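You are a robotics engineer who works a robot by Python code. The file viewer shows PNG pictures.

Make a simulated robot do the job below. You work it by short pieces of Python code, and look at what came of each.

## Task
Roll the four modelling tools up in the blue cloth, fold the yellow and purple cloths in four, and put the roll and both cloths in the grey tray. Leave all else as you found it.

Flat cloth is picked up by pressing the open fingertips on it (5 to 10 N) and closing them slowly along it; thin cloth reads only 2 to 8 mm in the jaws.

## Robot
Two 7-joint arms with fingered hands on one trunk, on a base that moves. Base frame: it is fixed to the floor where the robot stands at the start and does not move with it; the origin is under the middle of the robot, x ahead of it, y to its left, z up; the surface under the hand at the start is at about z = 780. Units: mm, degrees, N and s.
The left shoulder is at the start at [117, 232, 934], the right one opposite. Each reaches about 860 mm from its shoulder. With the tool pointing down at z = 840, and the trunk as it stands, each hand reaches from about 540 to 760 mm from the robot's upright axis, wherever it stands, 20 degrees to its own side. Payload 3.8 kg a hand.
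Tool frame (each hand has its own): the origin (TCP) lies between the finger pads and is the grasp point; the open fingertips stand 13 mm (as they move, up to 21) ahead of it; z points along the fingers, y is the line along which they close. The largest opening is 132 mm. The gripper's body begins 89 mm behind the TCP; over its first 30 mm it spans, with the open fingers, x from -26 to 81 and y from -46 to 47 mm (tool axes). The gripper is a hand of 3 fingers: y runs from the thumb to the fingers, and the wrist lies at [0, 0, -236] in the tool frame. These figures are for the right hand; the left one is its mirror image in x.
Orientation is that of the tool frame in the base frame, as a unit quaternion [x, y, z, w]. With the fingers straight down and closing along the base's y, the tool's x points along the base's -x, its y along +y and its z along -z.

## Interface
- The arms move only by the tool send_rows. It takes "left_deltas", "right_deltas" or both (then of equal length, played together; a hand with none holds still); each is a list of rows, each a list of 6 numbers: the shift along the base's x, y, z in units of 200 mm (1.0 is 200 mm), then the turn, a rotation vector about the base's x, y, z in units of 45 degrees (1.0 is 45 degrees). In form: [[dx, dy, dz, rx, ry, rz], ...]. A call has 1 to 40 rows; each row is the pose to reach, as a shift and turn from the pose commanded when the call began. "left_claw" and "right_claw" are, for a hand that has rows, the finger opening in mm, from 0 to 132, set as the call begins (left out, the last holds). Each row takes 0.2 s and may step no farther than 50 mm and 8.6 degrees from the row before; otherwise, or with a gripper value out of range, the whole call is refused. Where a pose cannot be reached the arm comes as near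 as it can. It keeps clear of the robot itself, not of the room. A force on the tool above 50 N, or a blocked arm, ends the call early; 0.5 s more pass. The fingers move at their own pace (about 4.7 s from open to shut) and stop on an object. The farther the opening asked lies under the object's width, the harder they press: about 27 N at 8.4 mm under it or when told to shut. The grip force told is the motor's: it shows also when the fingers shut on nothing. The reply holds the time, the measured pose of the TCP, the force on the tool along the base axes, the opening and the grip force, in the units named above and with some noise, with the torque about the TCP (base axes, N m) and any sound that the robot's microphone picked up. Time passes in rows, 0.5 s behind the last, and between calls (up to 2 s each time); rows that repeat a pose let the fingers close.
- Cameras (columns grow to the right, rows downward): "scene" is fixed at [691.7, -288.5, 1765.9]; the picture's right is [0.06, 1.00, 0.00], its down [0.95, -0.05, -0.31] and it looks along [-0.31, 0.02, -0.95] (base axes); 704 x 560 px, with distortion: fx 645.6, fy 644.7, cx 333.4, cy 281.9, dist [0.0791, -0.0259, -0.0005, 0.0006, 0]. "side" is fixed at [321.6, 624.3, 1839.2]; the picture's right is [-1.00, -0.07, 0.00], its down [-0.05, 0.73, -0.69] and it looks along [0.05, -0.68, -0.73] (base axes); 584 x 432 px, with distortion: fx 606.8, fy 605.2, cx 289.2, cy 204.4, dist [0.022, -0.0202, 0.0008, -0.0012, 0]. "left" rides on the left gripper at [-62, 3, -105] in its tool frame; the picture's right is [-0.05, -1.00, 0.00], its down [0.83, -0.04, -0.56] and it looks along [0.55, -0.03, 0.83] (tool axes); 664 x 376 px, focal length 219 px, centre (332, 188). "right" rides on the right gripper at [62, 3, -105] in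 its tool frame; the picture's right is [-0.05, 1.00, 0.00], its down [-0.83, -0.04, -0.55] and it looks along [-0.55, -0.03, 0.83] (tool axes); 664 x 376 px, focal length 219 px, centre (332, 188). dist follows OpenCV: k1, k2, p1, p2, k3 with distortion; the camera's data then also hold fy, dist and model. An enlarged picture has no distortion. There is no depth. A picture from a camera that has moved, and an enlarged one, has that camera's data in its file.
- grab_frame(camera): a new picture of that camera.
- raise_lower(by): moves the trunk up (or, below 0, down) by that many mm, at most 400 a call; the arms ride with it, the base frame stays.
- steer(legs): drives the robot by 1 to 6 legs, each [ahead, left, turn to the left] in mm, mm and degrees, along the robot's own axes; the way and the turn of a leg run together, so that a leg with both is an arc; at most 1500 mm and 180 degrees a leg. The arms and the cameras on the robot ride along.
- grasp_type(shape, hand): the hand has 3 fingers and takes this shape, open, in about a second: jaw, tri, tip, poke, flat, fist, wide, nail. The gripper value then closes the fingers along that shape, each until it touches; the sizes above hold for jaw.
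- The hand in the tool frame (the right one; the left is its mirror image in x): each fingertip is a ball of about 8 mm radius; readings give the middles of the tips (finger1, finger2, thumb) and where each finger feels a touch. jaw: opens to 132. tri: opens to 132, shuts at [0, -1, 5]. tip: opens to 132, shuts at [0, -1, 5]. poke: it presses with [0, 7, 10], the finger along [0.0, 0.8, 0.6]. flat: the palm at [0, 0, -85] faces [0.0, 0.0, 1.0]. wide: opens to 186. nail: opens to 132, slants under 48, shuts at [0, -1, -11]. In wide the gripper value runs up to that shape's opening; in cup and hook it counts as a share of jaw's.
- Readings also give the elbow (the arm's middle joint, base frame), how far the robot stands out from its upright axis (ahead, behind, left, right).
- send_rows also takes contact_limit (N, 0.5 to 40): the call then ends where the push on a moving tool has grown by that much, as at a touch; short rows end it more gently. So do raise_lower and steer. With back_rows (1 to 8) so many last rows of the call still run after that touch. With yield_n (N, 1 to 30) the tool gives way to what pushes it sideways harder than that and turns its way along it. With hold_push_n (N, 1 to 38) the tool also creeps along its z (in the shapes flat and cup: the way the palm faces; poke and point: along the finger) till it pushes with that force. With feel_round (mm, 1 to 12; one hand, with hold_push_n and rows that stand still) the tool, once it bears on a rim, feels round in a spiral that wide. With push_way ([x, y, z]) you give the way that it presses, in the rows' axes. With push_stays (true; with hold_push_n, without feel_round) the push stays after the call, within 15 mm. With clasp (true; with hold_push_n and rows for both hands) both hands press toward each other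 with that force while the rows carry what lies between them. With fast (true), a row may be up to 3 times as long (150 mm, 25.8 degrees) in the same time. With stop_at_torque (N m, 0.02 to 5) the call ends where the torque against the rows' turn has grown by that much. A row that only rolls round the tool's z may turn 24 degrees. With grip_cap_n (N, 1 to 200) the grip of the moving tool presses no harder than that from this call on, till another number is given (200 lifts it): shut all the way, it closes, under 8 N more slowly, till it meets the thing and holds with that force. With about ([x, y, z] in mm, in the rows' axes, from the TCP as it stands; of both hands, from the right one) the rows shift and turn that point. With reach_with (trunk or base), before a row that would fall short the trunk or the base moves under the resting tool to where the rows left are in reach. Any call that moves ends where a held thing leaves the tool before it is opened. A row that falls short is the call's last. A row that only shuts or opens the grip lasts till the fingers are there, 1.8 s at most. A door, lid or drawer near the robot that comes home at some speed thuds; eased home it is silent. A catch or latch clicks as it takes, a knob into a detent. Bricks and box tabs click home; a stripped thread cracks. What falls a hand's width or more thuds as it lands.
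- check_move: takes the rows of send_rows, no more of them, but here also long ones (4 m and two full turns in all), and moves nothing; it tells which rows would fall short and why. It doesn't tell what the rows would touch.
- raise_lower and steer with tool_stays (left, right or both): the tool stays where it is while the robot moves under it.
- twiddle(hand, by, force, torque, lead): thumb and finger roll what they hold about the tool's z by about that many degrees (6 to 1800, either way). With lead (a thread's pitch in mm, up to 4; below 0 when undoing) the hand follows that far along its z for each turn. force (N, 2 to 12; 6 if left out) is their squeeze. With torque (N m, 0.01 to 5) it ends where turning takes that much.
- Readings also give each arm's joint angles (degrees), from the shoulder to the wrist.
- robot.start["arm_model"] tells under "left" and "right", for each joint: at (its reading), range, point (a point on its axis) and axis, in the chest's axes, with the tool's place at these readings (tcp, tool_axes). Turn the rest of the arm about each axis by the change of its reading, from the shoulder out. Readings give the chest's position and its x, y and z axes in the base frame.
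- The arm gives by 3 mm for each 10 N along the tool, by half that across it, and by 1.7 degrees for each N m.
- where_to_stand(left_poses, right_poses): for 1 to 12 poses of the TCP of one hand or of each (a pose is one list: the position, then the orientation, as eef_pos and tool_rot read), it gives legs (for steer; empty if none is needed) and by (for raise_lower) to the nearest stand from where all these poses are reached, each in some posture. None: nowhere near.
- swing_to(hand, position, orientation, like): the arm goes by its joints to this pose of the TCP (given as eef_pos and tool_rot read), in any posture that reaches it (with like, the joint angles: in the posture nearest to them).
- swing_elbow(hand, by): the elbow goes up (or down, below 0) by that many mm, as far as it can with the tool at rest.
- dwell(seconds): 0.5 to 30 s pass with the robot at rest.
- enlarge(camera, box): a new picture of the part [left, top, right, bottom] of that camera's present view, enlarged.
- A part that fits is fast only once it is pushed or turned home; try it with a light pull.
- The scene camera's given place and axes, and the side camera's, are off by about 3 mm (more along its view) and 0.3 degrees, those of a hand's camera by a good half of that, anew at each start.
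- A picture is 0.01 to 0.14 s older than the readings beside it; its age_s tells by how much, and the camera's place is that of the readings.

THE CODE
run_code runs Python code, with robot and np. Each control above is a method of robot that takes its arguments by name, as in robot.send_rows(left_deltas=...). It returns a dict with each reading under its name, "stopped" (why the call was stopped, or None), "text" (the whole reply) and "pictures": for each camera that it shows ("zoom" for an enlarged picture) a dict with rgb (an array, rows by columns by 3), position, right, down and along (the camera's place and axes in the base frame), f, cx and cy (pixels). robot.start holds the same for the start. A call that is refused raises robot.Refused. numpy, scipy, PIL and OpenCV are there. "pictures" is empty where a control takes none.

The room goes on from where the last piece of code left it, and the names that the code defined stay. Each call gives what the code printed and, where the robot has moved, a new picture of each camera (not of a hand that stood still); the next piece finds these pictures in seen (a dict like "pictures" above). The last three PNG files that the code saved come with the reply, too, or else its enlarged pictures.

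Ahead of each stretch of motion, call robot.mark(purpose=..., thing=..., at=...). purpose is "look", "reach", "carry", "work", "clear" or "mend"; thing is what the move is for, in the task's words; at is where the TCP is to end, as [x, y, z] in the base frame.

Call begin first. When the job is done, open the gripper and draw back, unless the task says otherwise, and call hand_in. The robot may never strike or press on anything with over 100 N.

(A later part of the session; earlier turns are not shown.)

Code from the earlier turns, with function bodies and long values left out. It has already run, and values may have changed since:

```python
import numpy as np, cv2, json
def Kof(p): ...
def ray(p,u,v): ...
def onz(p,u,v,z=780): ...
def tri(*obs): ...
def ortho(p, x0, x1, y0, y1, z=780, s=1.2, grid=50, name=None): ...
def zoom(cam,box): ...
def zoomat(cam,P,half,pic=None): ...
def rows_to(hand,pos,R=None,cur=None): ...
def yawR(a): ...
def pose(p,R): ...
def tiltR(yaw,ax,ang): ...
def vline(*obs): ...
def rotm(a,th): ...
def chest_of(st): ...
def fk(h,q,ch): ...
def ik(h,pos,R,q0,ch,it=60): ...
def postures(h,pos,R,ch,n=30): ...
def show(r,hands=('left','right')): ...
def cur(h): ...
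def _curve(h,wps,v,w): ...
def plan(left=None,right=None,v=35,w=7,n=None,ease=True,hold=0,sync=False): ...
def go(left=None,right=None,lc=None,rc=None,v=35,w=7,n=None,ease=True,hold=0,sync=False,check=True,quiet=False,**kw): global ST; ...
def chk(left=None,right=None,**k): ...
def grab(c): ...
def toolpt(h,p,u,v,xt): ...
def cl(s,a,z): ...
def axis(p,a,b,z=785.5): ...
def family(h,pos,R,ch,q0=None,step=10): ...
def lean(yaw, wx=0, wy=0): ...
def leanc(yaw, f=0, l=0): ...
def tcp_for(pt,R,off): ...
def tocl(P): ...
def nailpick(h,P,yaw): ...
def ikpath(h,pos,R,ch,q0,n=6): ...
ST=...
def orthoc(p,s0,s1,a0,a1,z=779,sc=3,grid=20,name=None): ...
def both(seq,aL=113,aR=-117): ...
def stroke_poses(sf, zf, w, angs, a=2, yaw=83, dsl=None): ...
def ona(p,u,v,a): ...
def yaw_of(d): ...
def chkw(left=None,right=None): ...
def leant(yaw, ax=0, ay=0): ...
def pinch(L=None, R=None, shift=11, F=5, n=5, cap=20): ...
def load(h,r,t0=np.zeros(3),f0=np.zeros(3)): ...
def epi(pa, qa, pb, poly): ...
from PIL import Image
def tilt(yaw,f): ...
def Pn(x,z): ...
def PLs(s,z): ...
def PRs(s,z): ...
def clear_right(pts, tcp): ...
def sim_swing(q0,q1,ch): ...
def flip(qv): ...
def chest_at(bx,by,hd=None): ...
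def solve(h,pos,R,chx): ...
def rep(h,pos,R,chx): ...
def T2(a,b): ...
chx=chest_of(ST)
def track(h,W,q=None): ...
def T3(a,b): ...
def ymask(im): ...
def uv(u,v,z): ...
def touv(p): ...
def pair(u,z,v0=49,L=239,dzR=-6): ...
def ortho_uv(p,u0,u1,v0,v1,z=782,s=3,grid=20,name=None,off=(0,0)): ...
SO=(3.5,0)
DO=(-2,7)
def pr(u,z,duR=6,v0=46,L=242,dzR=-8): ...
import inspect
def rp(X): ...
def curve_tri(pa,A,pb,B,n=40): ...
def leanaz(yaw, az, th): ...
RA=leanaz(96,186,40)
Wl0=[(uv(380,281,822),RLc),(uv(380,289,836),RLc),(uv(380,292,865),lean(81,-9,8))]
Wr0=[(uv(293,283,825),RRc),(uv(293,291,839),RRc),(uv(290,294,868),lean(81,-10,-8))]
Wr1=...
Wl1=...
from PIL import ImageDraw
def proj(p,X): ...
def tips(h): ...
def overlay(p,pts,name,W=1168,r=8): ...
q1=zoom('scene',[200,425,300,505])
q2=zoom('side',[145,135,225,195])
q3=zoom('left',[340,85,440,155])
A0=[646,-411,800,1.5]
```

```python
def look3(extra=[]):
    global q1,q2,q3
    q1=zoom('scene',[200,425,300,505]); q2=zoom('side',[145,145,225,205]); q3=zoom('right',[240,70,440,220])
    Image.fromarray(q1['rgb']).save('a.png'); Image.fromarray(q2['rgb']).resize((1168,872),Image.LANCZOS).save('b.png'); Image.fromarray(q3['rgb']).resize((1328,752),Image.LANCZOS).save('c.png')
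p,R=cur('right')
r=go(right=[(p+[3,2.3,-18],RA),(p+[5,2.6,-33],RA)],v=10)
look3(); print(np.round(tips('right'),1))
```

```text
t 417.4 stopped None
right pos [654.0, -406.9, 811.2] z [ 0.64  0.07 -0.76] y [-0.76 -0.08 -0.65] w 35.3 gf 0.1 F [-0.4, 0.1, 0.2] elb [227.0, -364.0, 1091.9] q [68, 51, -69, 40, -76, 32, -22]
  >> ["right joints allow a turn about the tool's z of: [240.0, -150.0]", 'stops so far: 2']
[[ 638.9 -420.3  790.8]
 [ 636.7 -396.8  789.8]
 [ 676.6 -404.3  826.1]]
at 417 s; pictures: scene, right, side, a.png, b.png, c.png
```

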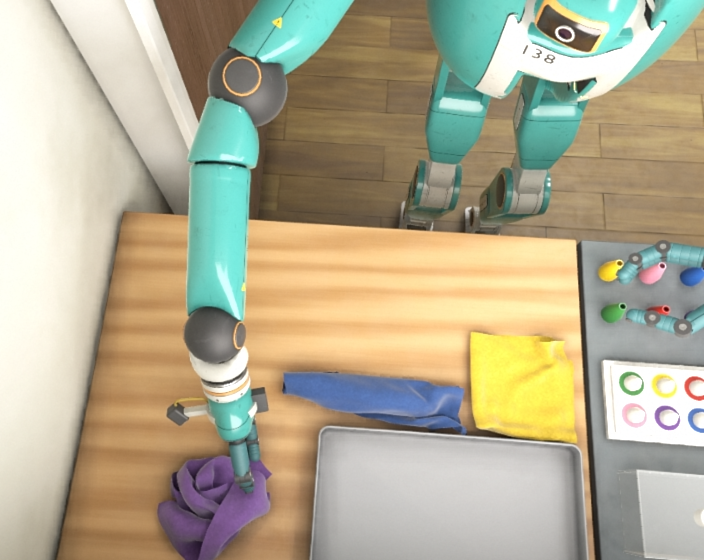

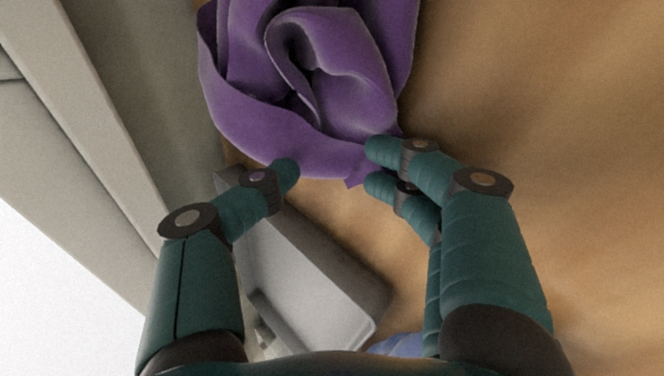

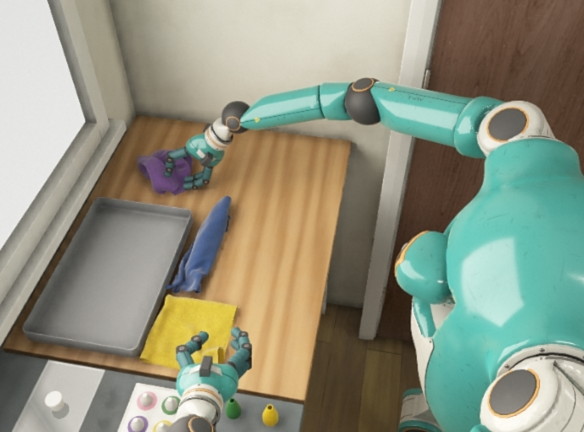

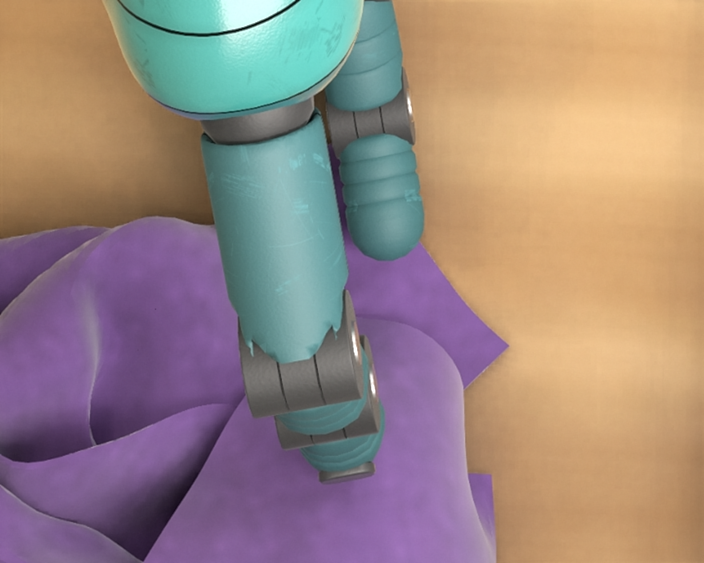

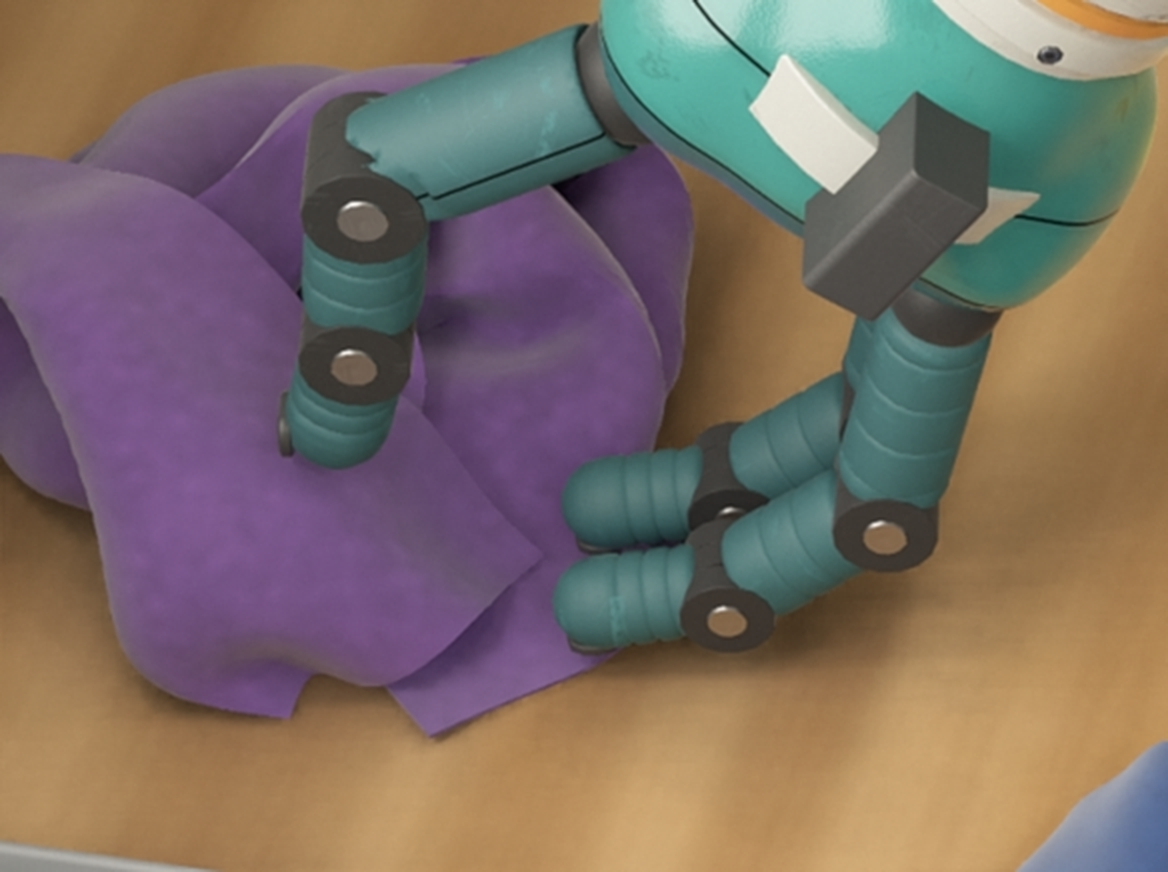

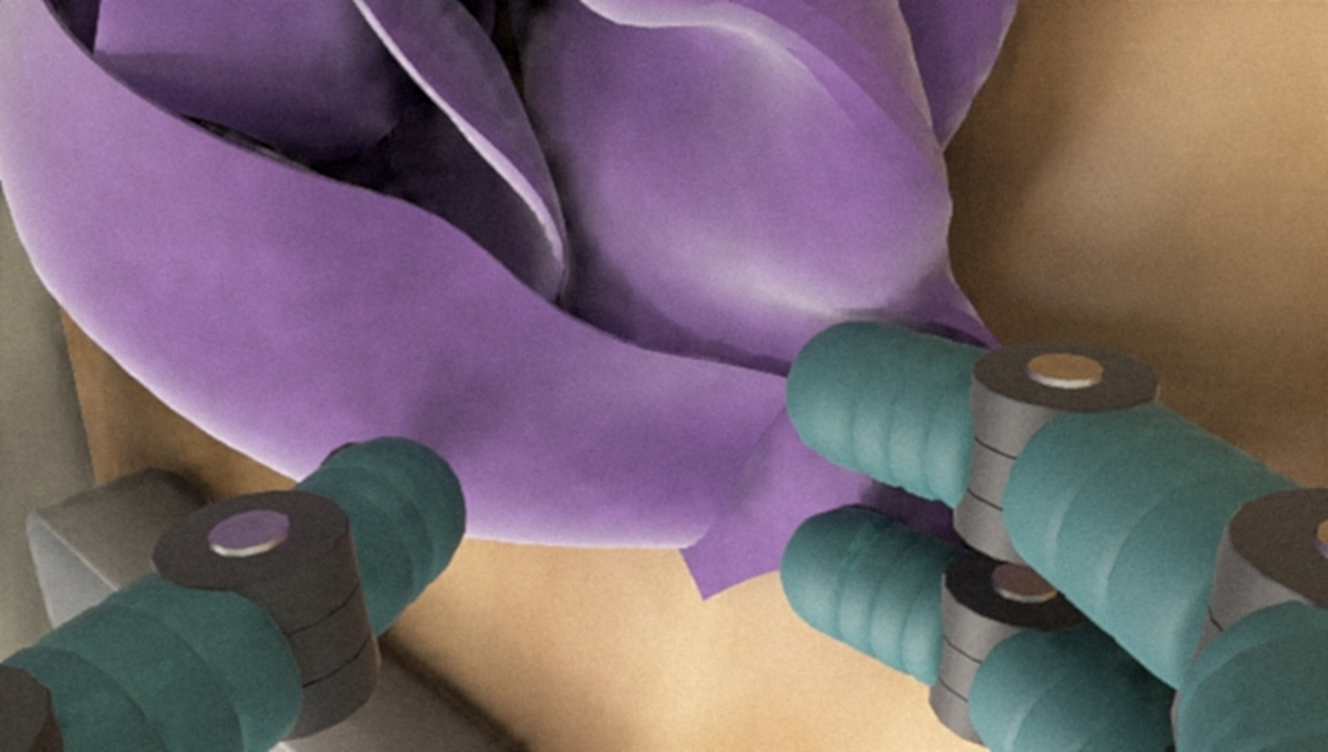

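```python
T=tips('right')
o1=proj(q1,T[1])[0]-np.array([386,222]); o2=proj(q2,T[1])[0]-np.array([603,603])/2
print(o1,o2)
_=curve_tri(q1,np.array([(358,319),(380,319),(400,323),(420,331),(440,346),(455,367),(463,395),(465,440)])+o1,q2,np.array([(541,553),(480,612),(430,660),(405,679),(385,686),(345,680),(312,675),(290,716)])/2+o2)
print(onz(q2,*(np.array([541,553])/2+o2),z=790),onz(q2,*(np.array([541,553])/2+o2),z=786))
```

```text
[13.62209155  4.22332526] [11.68636921 18.04000637]
[372. 323.] (array([ 655.4, -403.5,  785.4]), [0.1, 0.1])
[394. 323.] (array([ 655.8, -398.7,  787.8]), [0.0, 0.0])
[414. 327.] (array([ 656.8, -394.5,  789.4]), [0.1, 0.1])
[434. 335.] (array([ 658.6, -390.4,  789.7]), [0.0, 0.0])
[454. 350.] (array([ 661.9, -386.5,  788.3]), [0.0, 0.0])
[469. 371.] (array([ 666.1, -383.8,  785.4]), [0.0, 0.0])
[477. 399.] (array([ 671.6, -382.6,  782.3]), [0.0, 0.0])
[479. 444.] (array([ 680.5, -382.3,  783.8]), [0.0, 0.0])
[ 649.29602085 -407.74915492  790.        ] [ 650.5453385  -411.68376855  786.        ]
at 417 s; pictures: none, as the robot has not moved
```

```python
RA2=leanaz(94,178,37)
p,R=cur('right'); T=tips('right'); mid=(T[0]+T[1])/2
def tcp_for_fingers(mid,R,w): return np.array(mid)-R.apply([0,8+w/2,5])
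W=[(tcp_for_fingers([658,-406,790],RA2,35),RA2)]
track('right',W)
if chkw(None,W):
    r=go(right=W,v=6,w=2)
    look3(); print(np.round(tips('right'),1))
```

```text
r [ 675. -404.  809.] err 0.1 [73, 42, -73, 27, -79, 35, -19] elb [ 260. -322. 1093.] clr 183
every row is in reach
t 418.8 stopped None
right pos [675.8, -404.2, 810.3] z [ 0.6  -0.02 -0.8 ] y [-0.8  -0.08 -0.59] w 35.3 gf 0.0 F [-0.3, -0.1, -0.2] elb [262.0, -318.0, 1092.8] q [73, 42, -73, 26, -79, 36, -20]
  >> ["right joints allow a turn about the tool's z of: [190.0, -150.0]", 'stops so far: 2']
[[ 658.7 -418.   791.8]
 [ 657.8 -394.5  789.3]
 [ 699.4 -402.   823.6]]
at 419 s; pictures: scene, right, side, a.png, b.png, c.png
```

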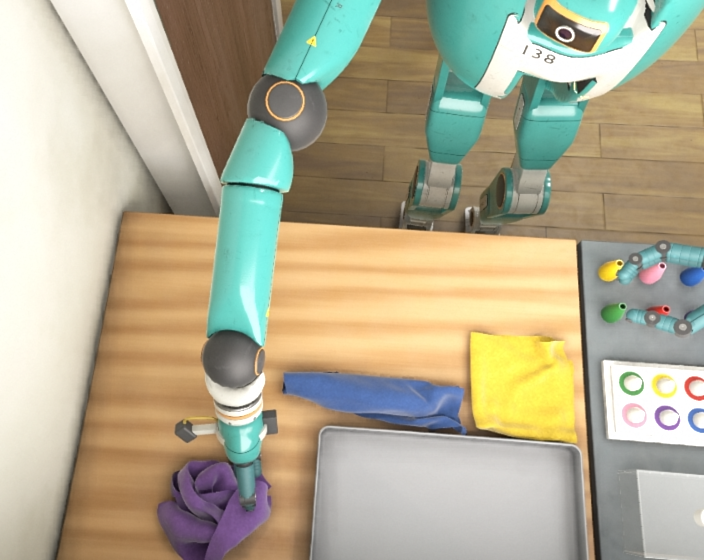

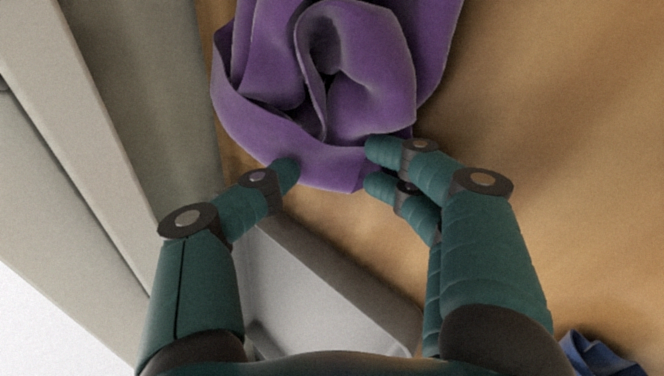

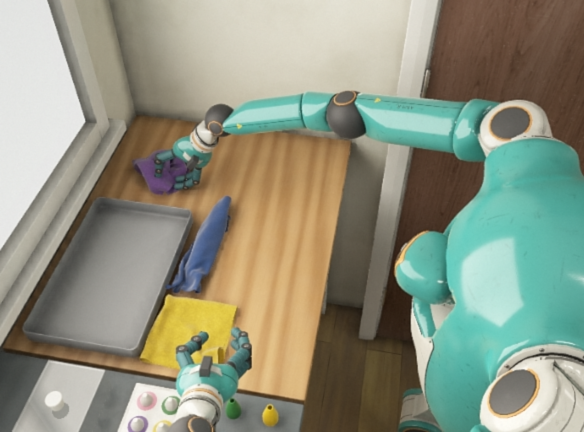

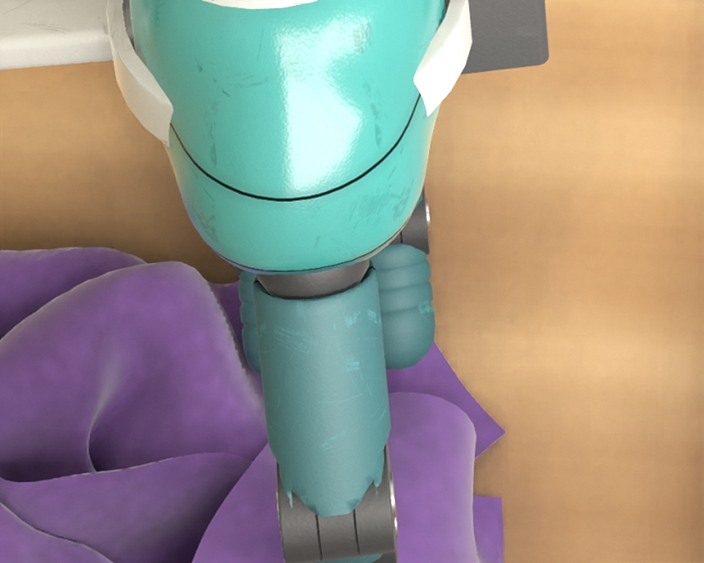

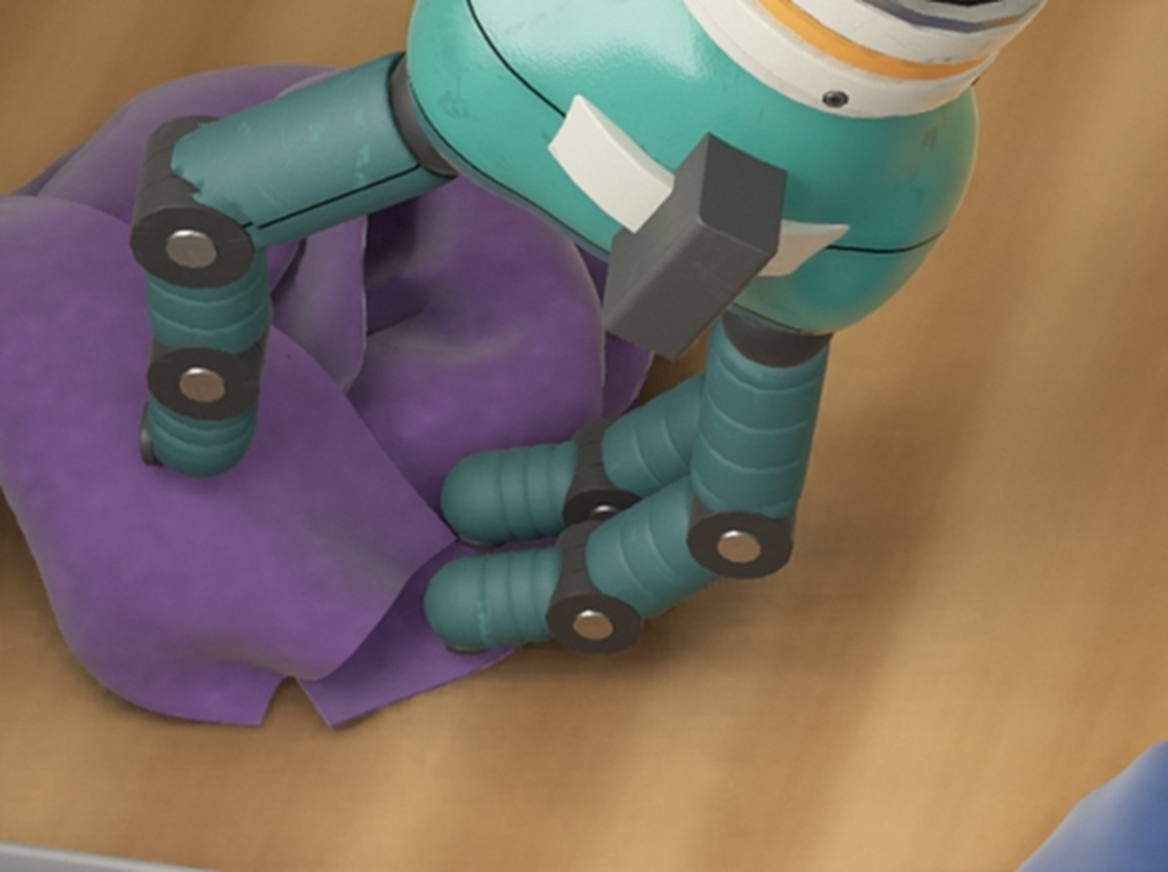

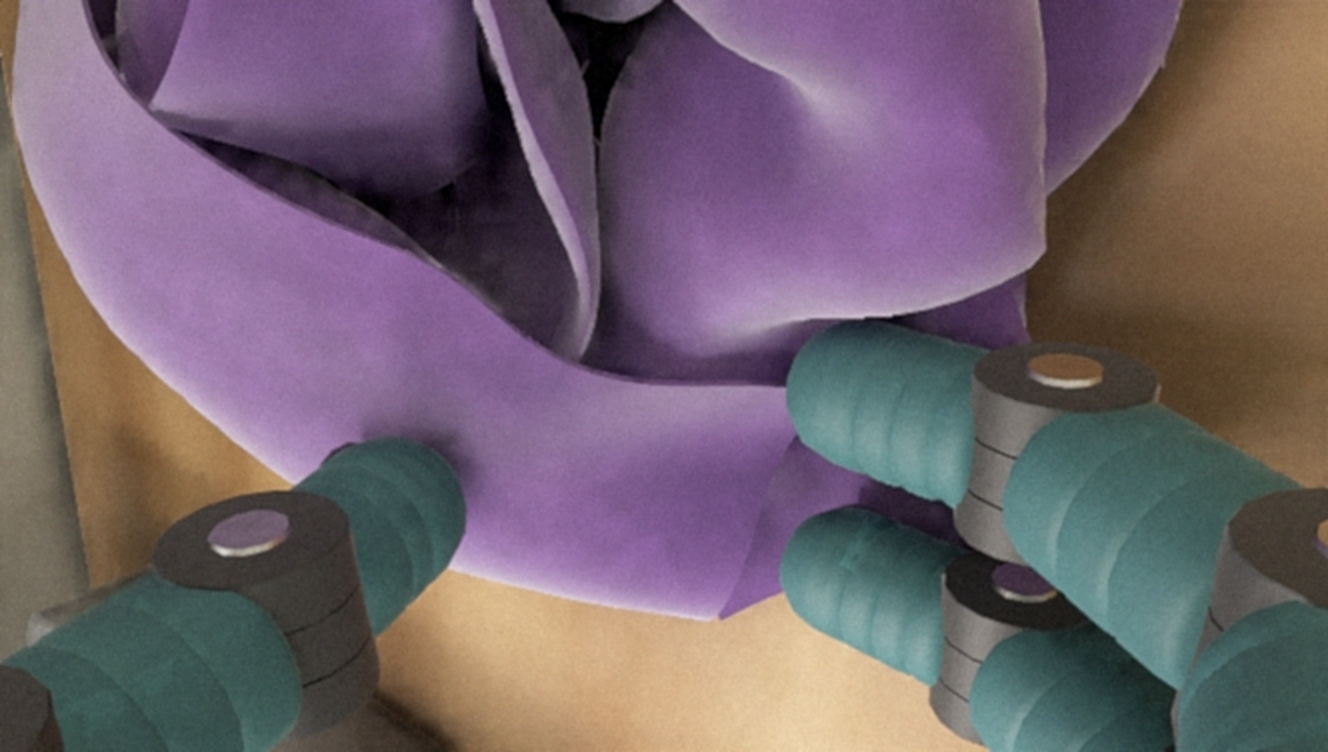

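```python
robot.mark(purpose='work',thing='purple cloth',at=[662.,-405.,799.])
p,R=cur('right'); T=tips('right'); mid=(T[0]+T[1])/2
RA3=leanaz(94,178,35)
W=[(tcp_for_fingers(mid+[1,0,-1.2],RA3,0),RA3)]
track('right',W)
if chkw(None,W):
    r=go(right=W,rc=0,n=7,ease=False,hold=2,grip_cap_n=20)
    look3(); print(np.round(tips('right'),1),ST['right_fingertips'])
```

```text
r [ 663. -406.  798.] err 0.0 [72, 44, -74, 30, -80, 35, -17] elb [ 255. -329. 1091.] clr 174
every row is in reach
t 421.1 stopped None
right pos [663.4, -405.1, 797.7] z [ 0.58 -0.03 -0.82] y [-0.82 -0.08 -0.57] w 0.0 gf 20.0 F [-0.1, -0.1, 0.1] elb [253.9, -330.1, 1091.9] q [72, 44, -75, 31, -81, 35, -16]
  >> ["right joints allow a turn about the tool's z of: [190.0, -150.0]", 'stops so far: 2']
[[ 665.3 -417.3  793.1]
 [ 665.7 -393.9  791.3]
 [ 667.9 -405.3  796.1]] [[11.9, 2.0, 5.2], [-11.5, 0.9, 6.2], [0.3, -2.7, 3.9]]
at 421 s; pictures: scene, right, side, a.png, b.png, c.png
```

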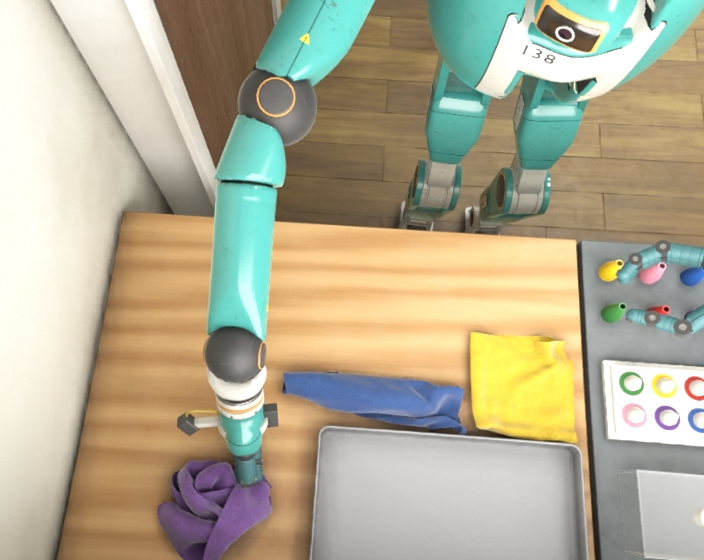

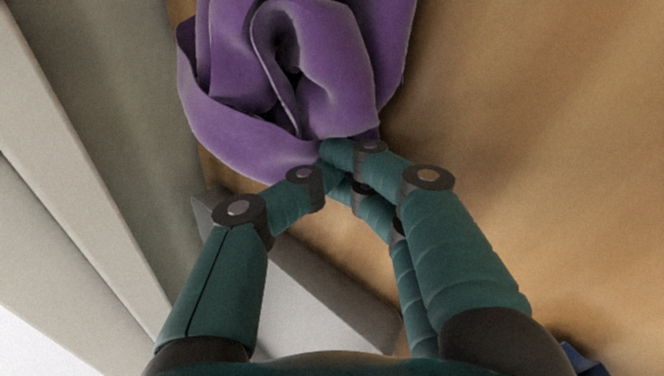

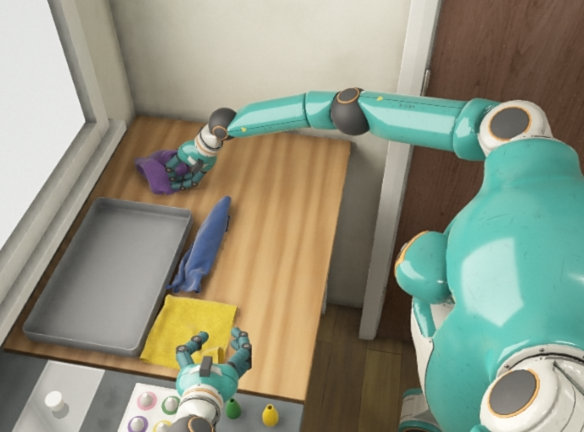

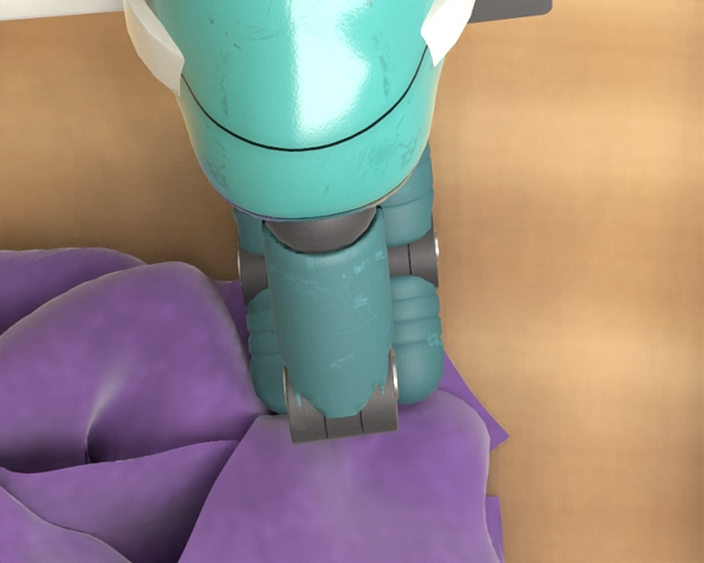

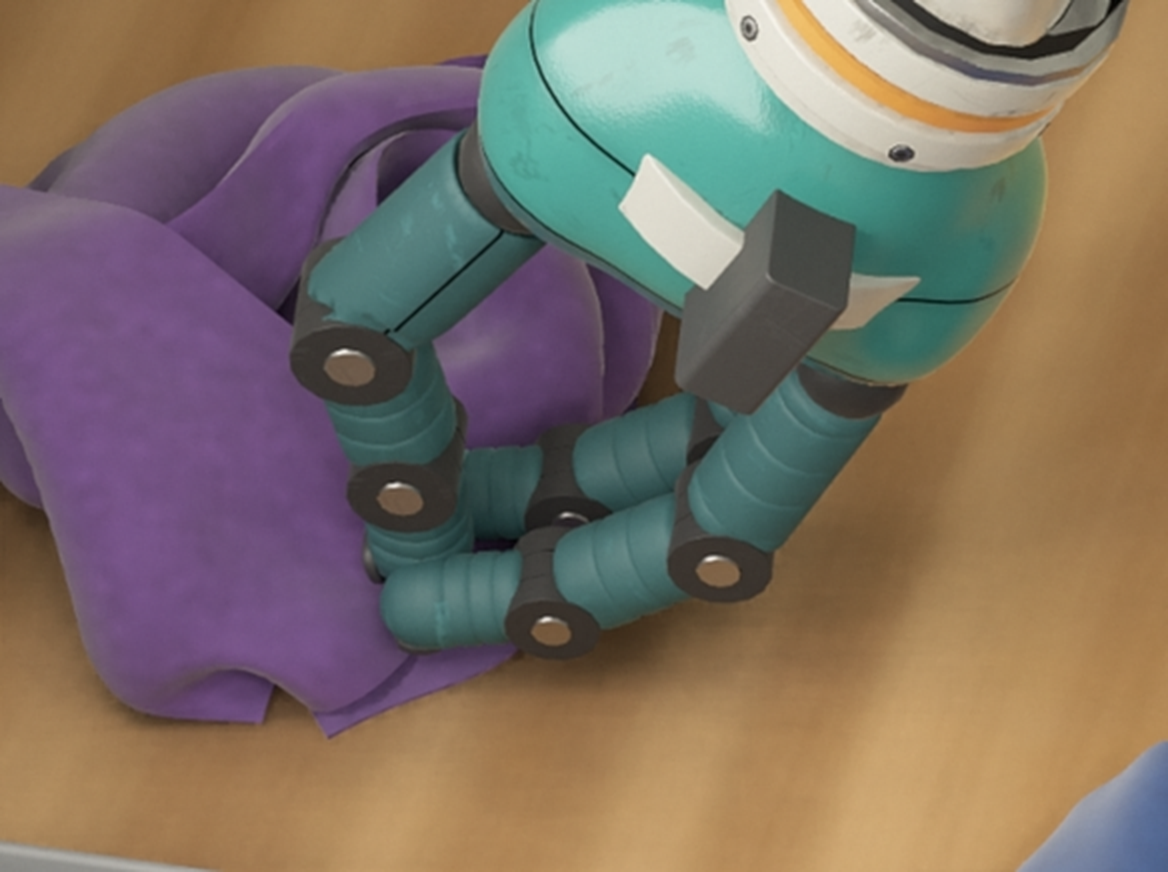

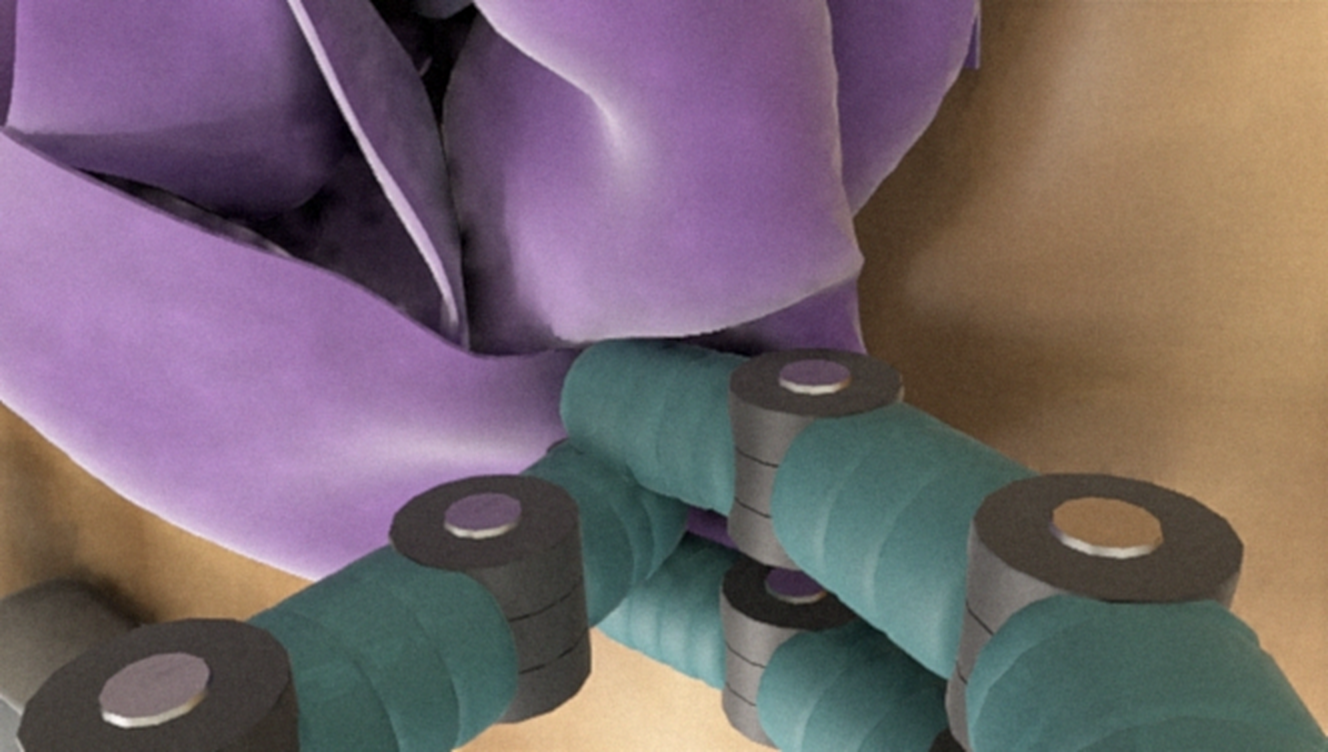

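```python
s1=zoom('scene',[160,430,290,540])
im=ortho(s1,600,740,-520,-360,z=800,s=6,grid=10,name='a.png')
chx=chest_of(ST)
for pos,R in [((450,-20,900),lean(90,0,-65)),((450,30,900),lean(90,0,-65)),((480,-60,900),lean(90,0,-65)),((480,0,950),lean(90,0,-50))]:
    rep('right',pos,R,chx)
for pos,R in [((450,60,1170),lean(90,0,65)),((450,60,1170),lean(90,0,30)),((450,60,1170),lean(90,0,0))]:
    rep('left',pos,R,chx)
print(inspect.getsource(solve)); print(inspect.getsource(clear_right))
```

```text
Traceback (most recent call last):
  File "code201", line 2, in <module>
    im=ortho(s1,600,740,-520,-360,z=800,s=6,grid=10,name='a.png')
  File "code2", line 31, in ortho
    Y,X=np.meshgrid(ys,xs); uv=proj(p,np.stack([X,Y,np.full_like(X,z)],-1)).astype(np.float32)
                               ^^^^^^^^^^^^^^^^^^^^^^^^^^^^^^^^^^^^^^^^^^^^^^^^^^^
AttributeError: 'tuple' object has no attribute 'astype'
at 421 s; pictures: 931_zoom.png
```

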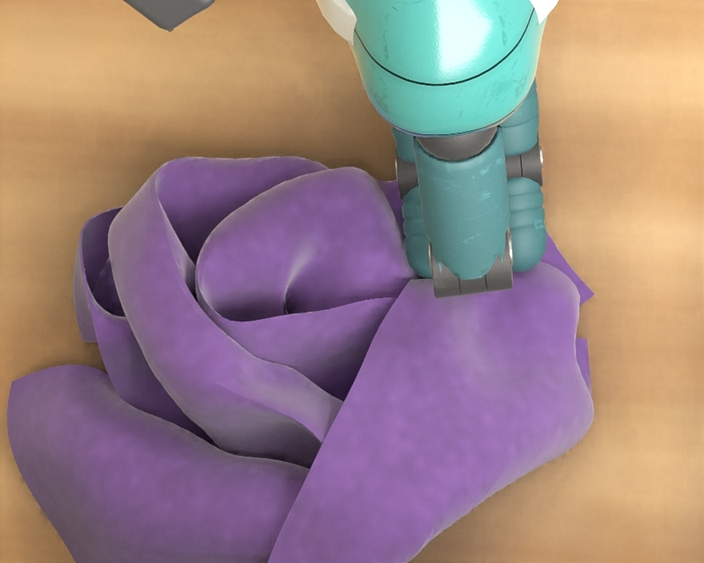

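```python
def proj(p,X):
    D=np.array(X,float)-np.array(p['position']); a=D@np.array(p['along'])
    return np.stack([p['cx']+p['f']*(D@np.array(p['right']))/a,p['cy']+p.get('fy',p['f'])*(D@np.array(p['down']))/a],-1)
def overlay(p,pts,name,W=1168,r=8):
    k=W/p['rgb'].shape[1]; im=Image.fromarray(p['rgb']).resize((W,int(p['rgb'].shape[0]*k)),Image.LANCZOS); d=ImageDraw.Draw(im)
    for X in pts:
        rr=r
        if len(X)==4: rr=X[3]; X=X[:3]
        q=proj(p,X)*k; s=p['f']/((np.array(X)-np.array(p['position']))@np.array(p['along']))*k*rr; d.ellipse([q[0]-s,q[1]-s,q[0]+s,q[1]+s],outline=(255,255,0))
    im.save(name); return k
im=ortho(s1,600,740,-520,-360,z=800,s=6,grid=10,name='a.png')
chx=chest_of(ST)
for pos,R in [((450,-20,900),lean(90,0,-65)),((450,30,900),lean(90,0,-65)),((480,-60,900),lean(90,0,-65)),((480,0,950),lean(90,0,-50))]:
    track('right',[(np.array([550,-150,950.]),lean(90,-10,-10)),(np.array(pos,float),R)])
for pos,R in [((450,60,1170),lean(90,0,65)),((450,60,1170),lean(90,0,30)),((450,60,1170),lean(90,0,0))]:
    track('left',[(np.array(pos,float),R)])
```

```text
r [ 550. -150.  950.] err 0.0 [94, 55, -83, 81, -80, 67, 37] elb [ 258. -347. 1221.] clr 161
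r [450. -20. 900.] err 0.1 [59, 53, -61, 86, -42, 53, 5] elb [ 198. -381. 1068.] clr 101
r [ 550. -150.  950.] err 0.0 [94, 55, -83, 81, -80, 67, 37] elb [ 258. -347. 1221.] clr 161
r [450.  30. 900.] err 0.2 [61, 48, -62, 88, -47, 48, 10] elb [ 215. -360. 1059.] clr 127
r [ 550. -150.  950.] err 0.0 [94, 55, -83, 81, -80, 67, 37] elb [ 258. -347. 1221.] clr 161
r [480. -60. 900.] err 0.1 [61, 51, -60, 75, -39, 62, -1] elb [ 207. -375. 1072.] clr 111
r [ 550. -150.  950.] err 0.0 [94, 55, -83, 81, -80, 67, 37] elb [ 258. -347. 1221.] clr 161
r [480.   0. 950.] err 0.0 [76, 52, -68, 88, -54, 54, 26] elb [ 243. -361. 1136.] clr 142
l [ 450.   60. 1170.] err 0.0 [78, 71, -49, 112, -52, 43, 57] elb [ 311.  530. 1202.] 
l [ 450.   60. 1170.] err 0.1 [105, 60, -63, 100, -63, 75, 75] elb [ 347.  447. 1291.] 
l [ 450.   60. 1170.] err 0.0 [120, 43, -74, 83, -66, 101, 77] elb [ 357.  336. 1340.] 
at 421 s; pictures: a.png
```

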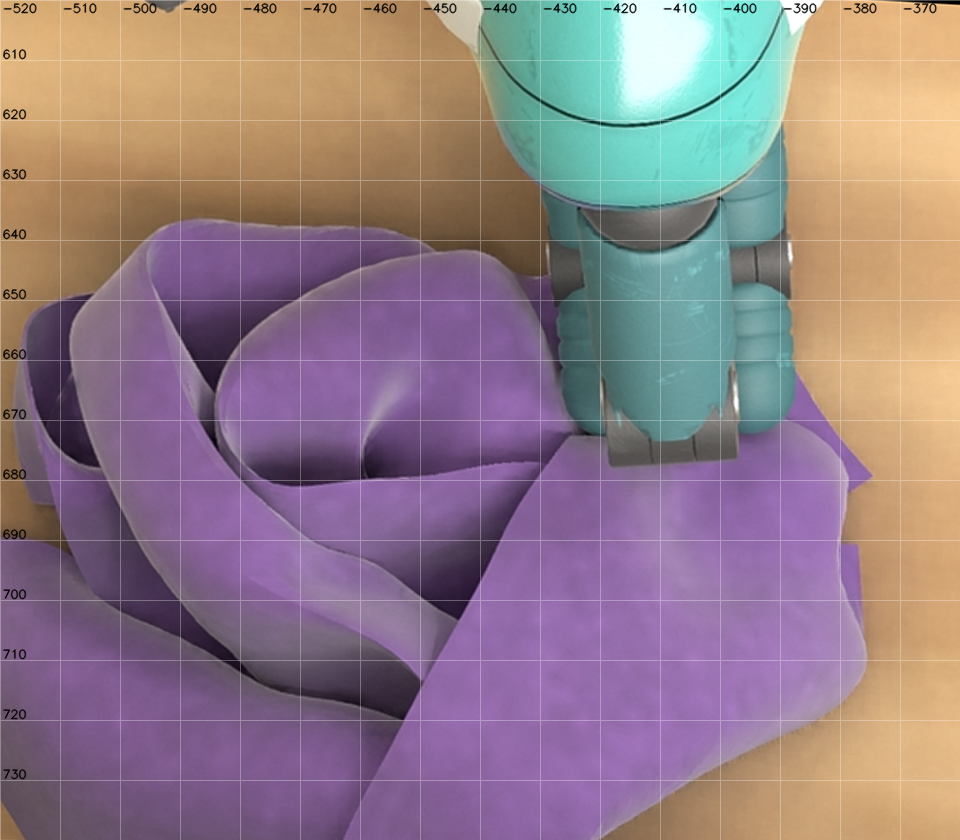

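```python
RB=leanaz(88,174,39)
p,R=cur('right')
W=[(np.array([658,-407,815.]),RA3),(np.array([652,-425,832.]),leanaz(91,176,37)),(tcp_for_fingers([624,-441,803],RB,44),RB),(tcp_for_fingers([630,-442,791],RB,44),RB)]
track('right',W)
if chkw(None,W):
    robot.mark(purpose='mend',thing='purple cloth',at=[float(x) for x in W[-1][0]])
    r=go(right=W,rc=44,v=10,w=2)
    q1=zoom('scene',[170,425,290,520]); q2=zoom('side',[135,135,215,195]); q3=zoom('right',[240,70,440,220])
    Image.fromarray(q1['rgb']).save('a.png'); Image.fromarray(q2['rgb']).resize((1168,872),Image.LANCZOS).save('b.png'); Image.fromarray(q3['rgb']).resize((1328,752),Image.LANCZOS).save('c.png')
    print(np.round(tips('right'),1))
```

```text
r [ 658. -407.  815.] err 0.1 [73, 49, -77, 38, -83, 35, -11] elb [ 245. -349. 1106.] clr 152
r [ 652. -425.  832.] err 0.1 [73, 53, -78, 44, -85, 33, -4] elb [ 231. -370. 1119.] clr 127
r [ 644. -441.  826.] err 0.0 [71, 55, -79, 47, -87, 29, 1] elb [ 221. -379. 1116.] clr 113
r [ 650. -442.  814.] err 0.2 [70, 52, -77, 41, -84, 29, -4] elb [ 229. -367. 1104.] clr 128
every row is in reach
t 423.3 stopped None
right pos [649.8, -442.4, 813.3] z [ 0.63 -0.06 -0.78] y [-0.78  0.02 -0.63] w 43.2 gf 0.0 F [-0.2, 0.0, -0.1] elb [228.0, -367.1, 1102.9] q [70, 52, -76, 41, -84, 29, -5]
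  >> ["right joints allow a turn about the tool's z of: [180.0, -160.0]", 'stops so far: 2']
[[ 628.8 -454.2  790.8]
 [ 630.4 -430.3  790.4]
 [ 677.1 -442.6  829.1]]
at 423 s; pictures: scene, right, side, a.png, b.png, c.png
```

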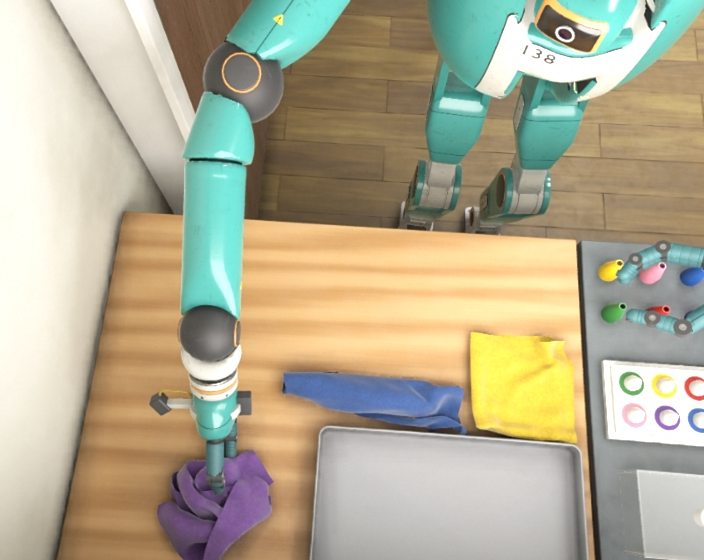

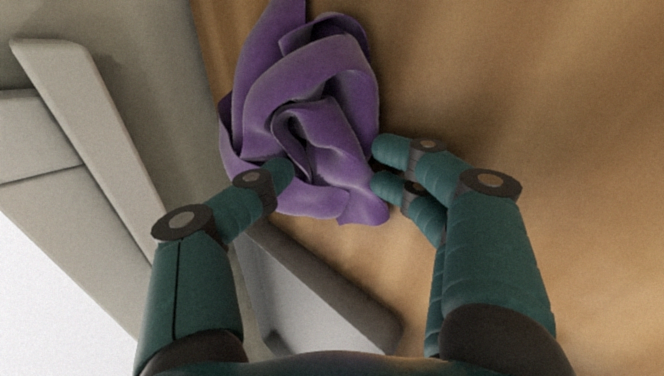

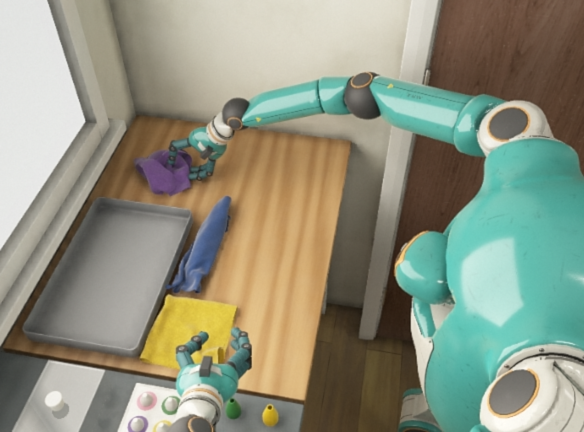

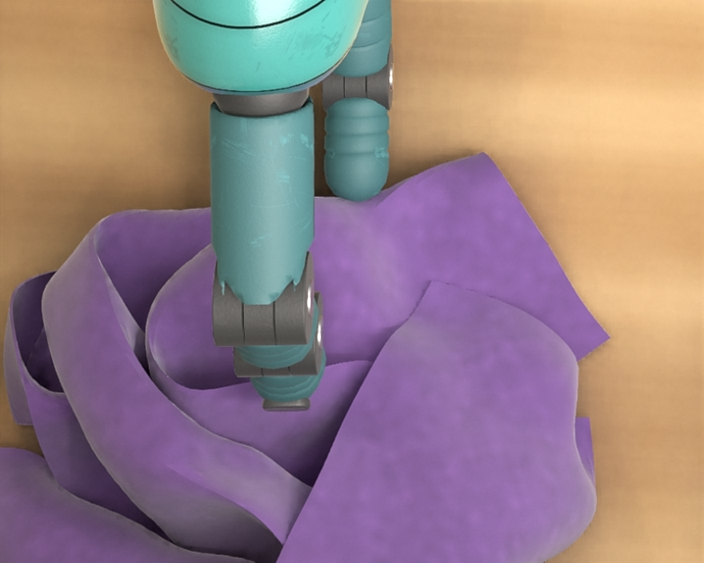

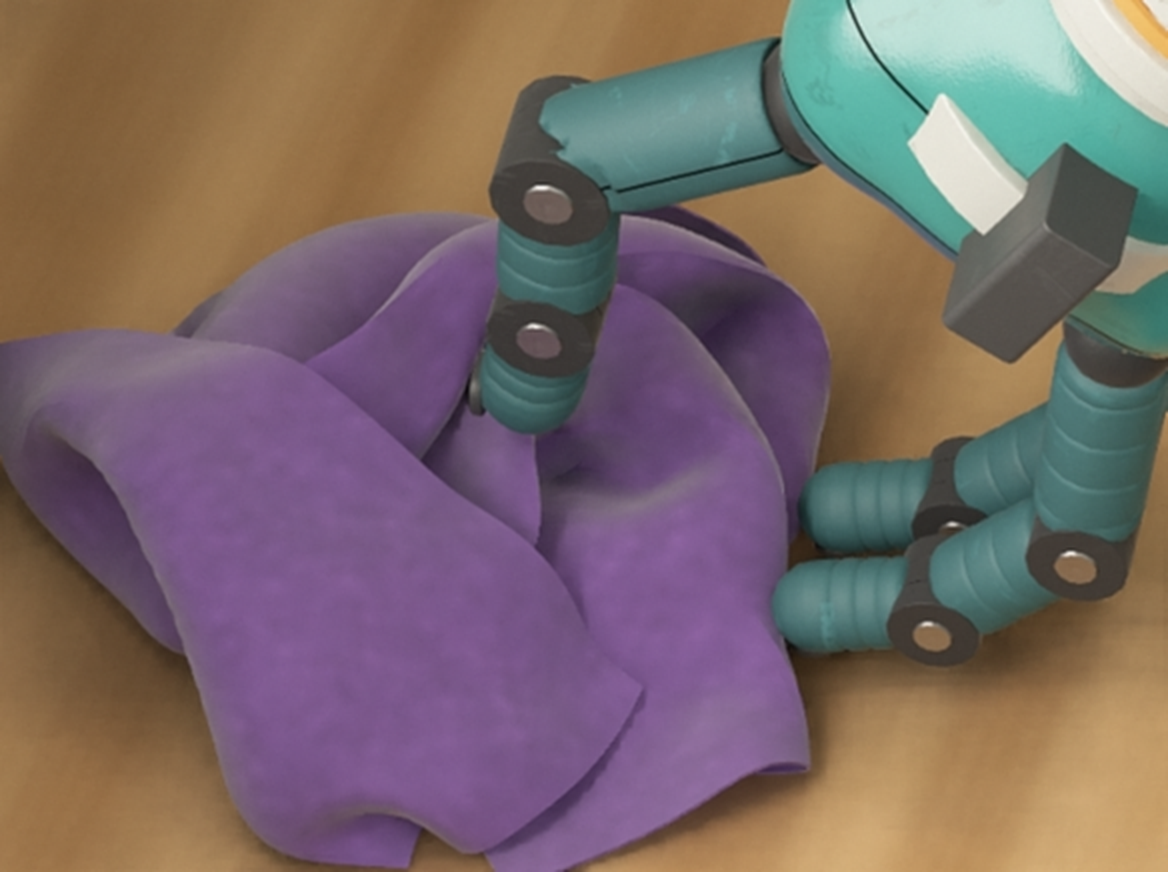

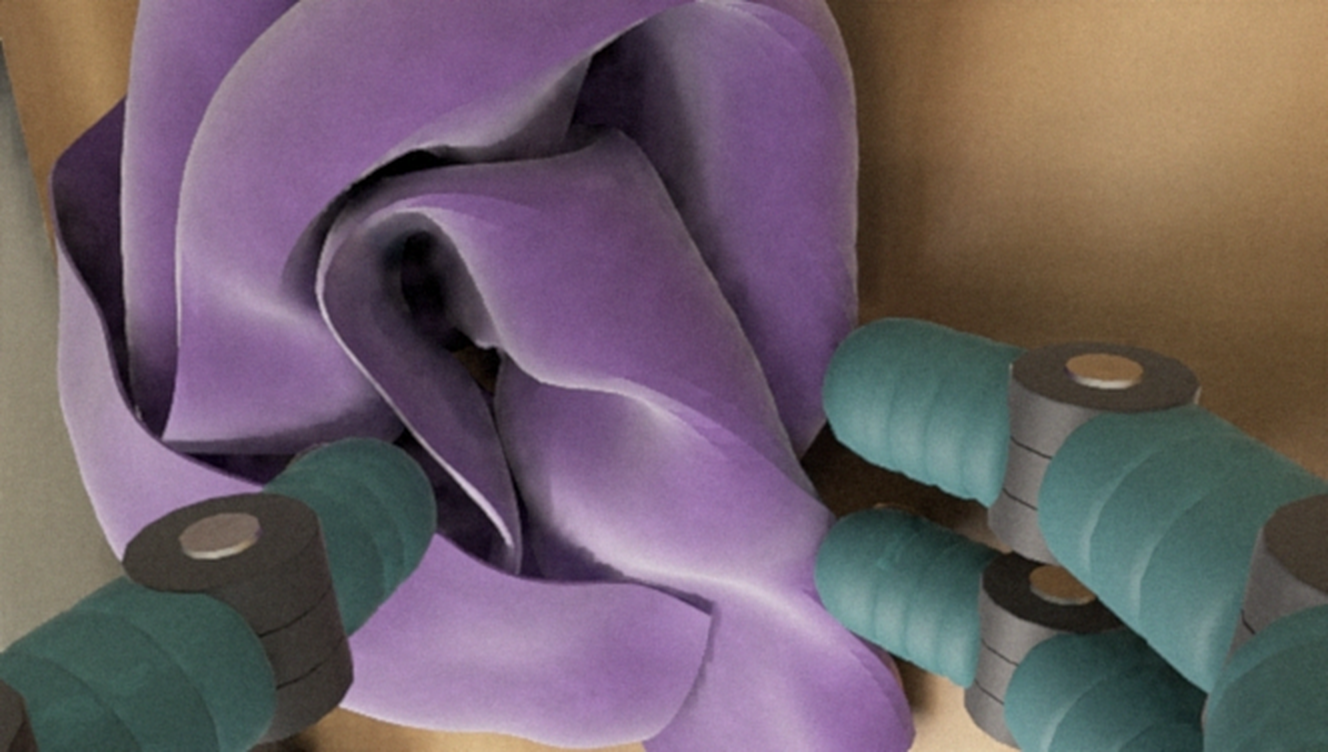

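```python
RB2=leanaz(86,172,41)
W=[(tcp_for_fingers([654,-447,790.5],RB2,34),RB2)]
track('right',W)
if chkw(None,W):
    r=go(right=W,rc=34,v=7,w=2)
    q1=zoom('scene',[170,425,290,520]); q2=zoom('side',[135,135,215,195]); q3=zoom('right',[240,70,440,220])
    Image.fromarray(q1['rgb']).save('a.png'); Image.fromarray(q2['rgb']).resize((1168,872),Image.LANCZOS).save('b.png'); Image.fromarray(q3['rgb']).resize((1328,752),Image.LANCZOS).save('c.png')
    print(np.round(tips('right'),1))
```

```text
r [ 670. -447.  811.] err 0.1 [71, 45, -73, 28, -81, 29, -12] elb [ 249. -337. 1089.] clr 164
every row is in reach
t 424.6 stopped None
right pos [669.1, -446.8, 810.9] z [ 0.65 -0.09 -0.76] y [-0.76  0.03 -0.65] w 25.9 gf 2.7 F [-0.2, 0.1, -0.1] elb [249.0, -336.2, 1089.0] q [71, 45, -73, 28, -80, 30, -14]
  >> ["right joints allow a turn about the tool's z of: [190.0, -160.0]", 'stops so far: 2']
[[ 656.7 -458.3  796.2]
 [ 657.1 -435.   793.8]
 [ 683.  -448.4  820.2]]
at 425 s; pictures: scene, right, side, a.png, b.png, c.png
```

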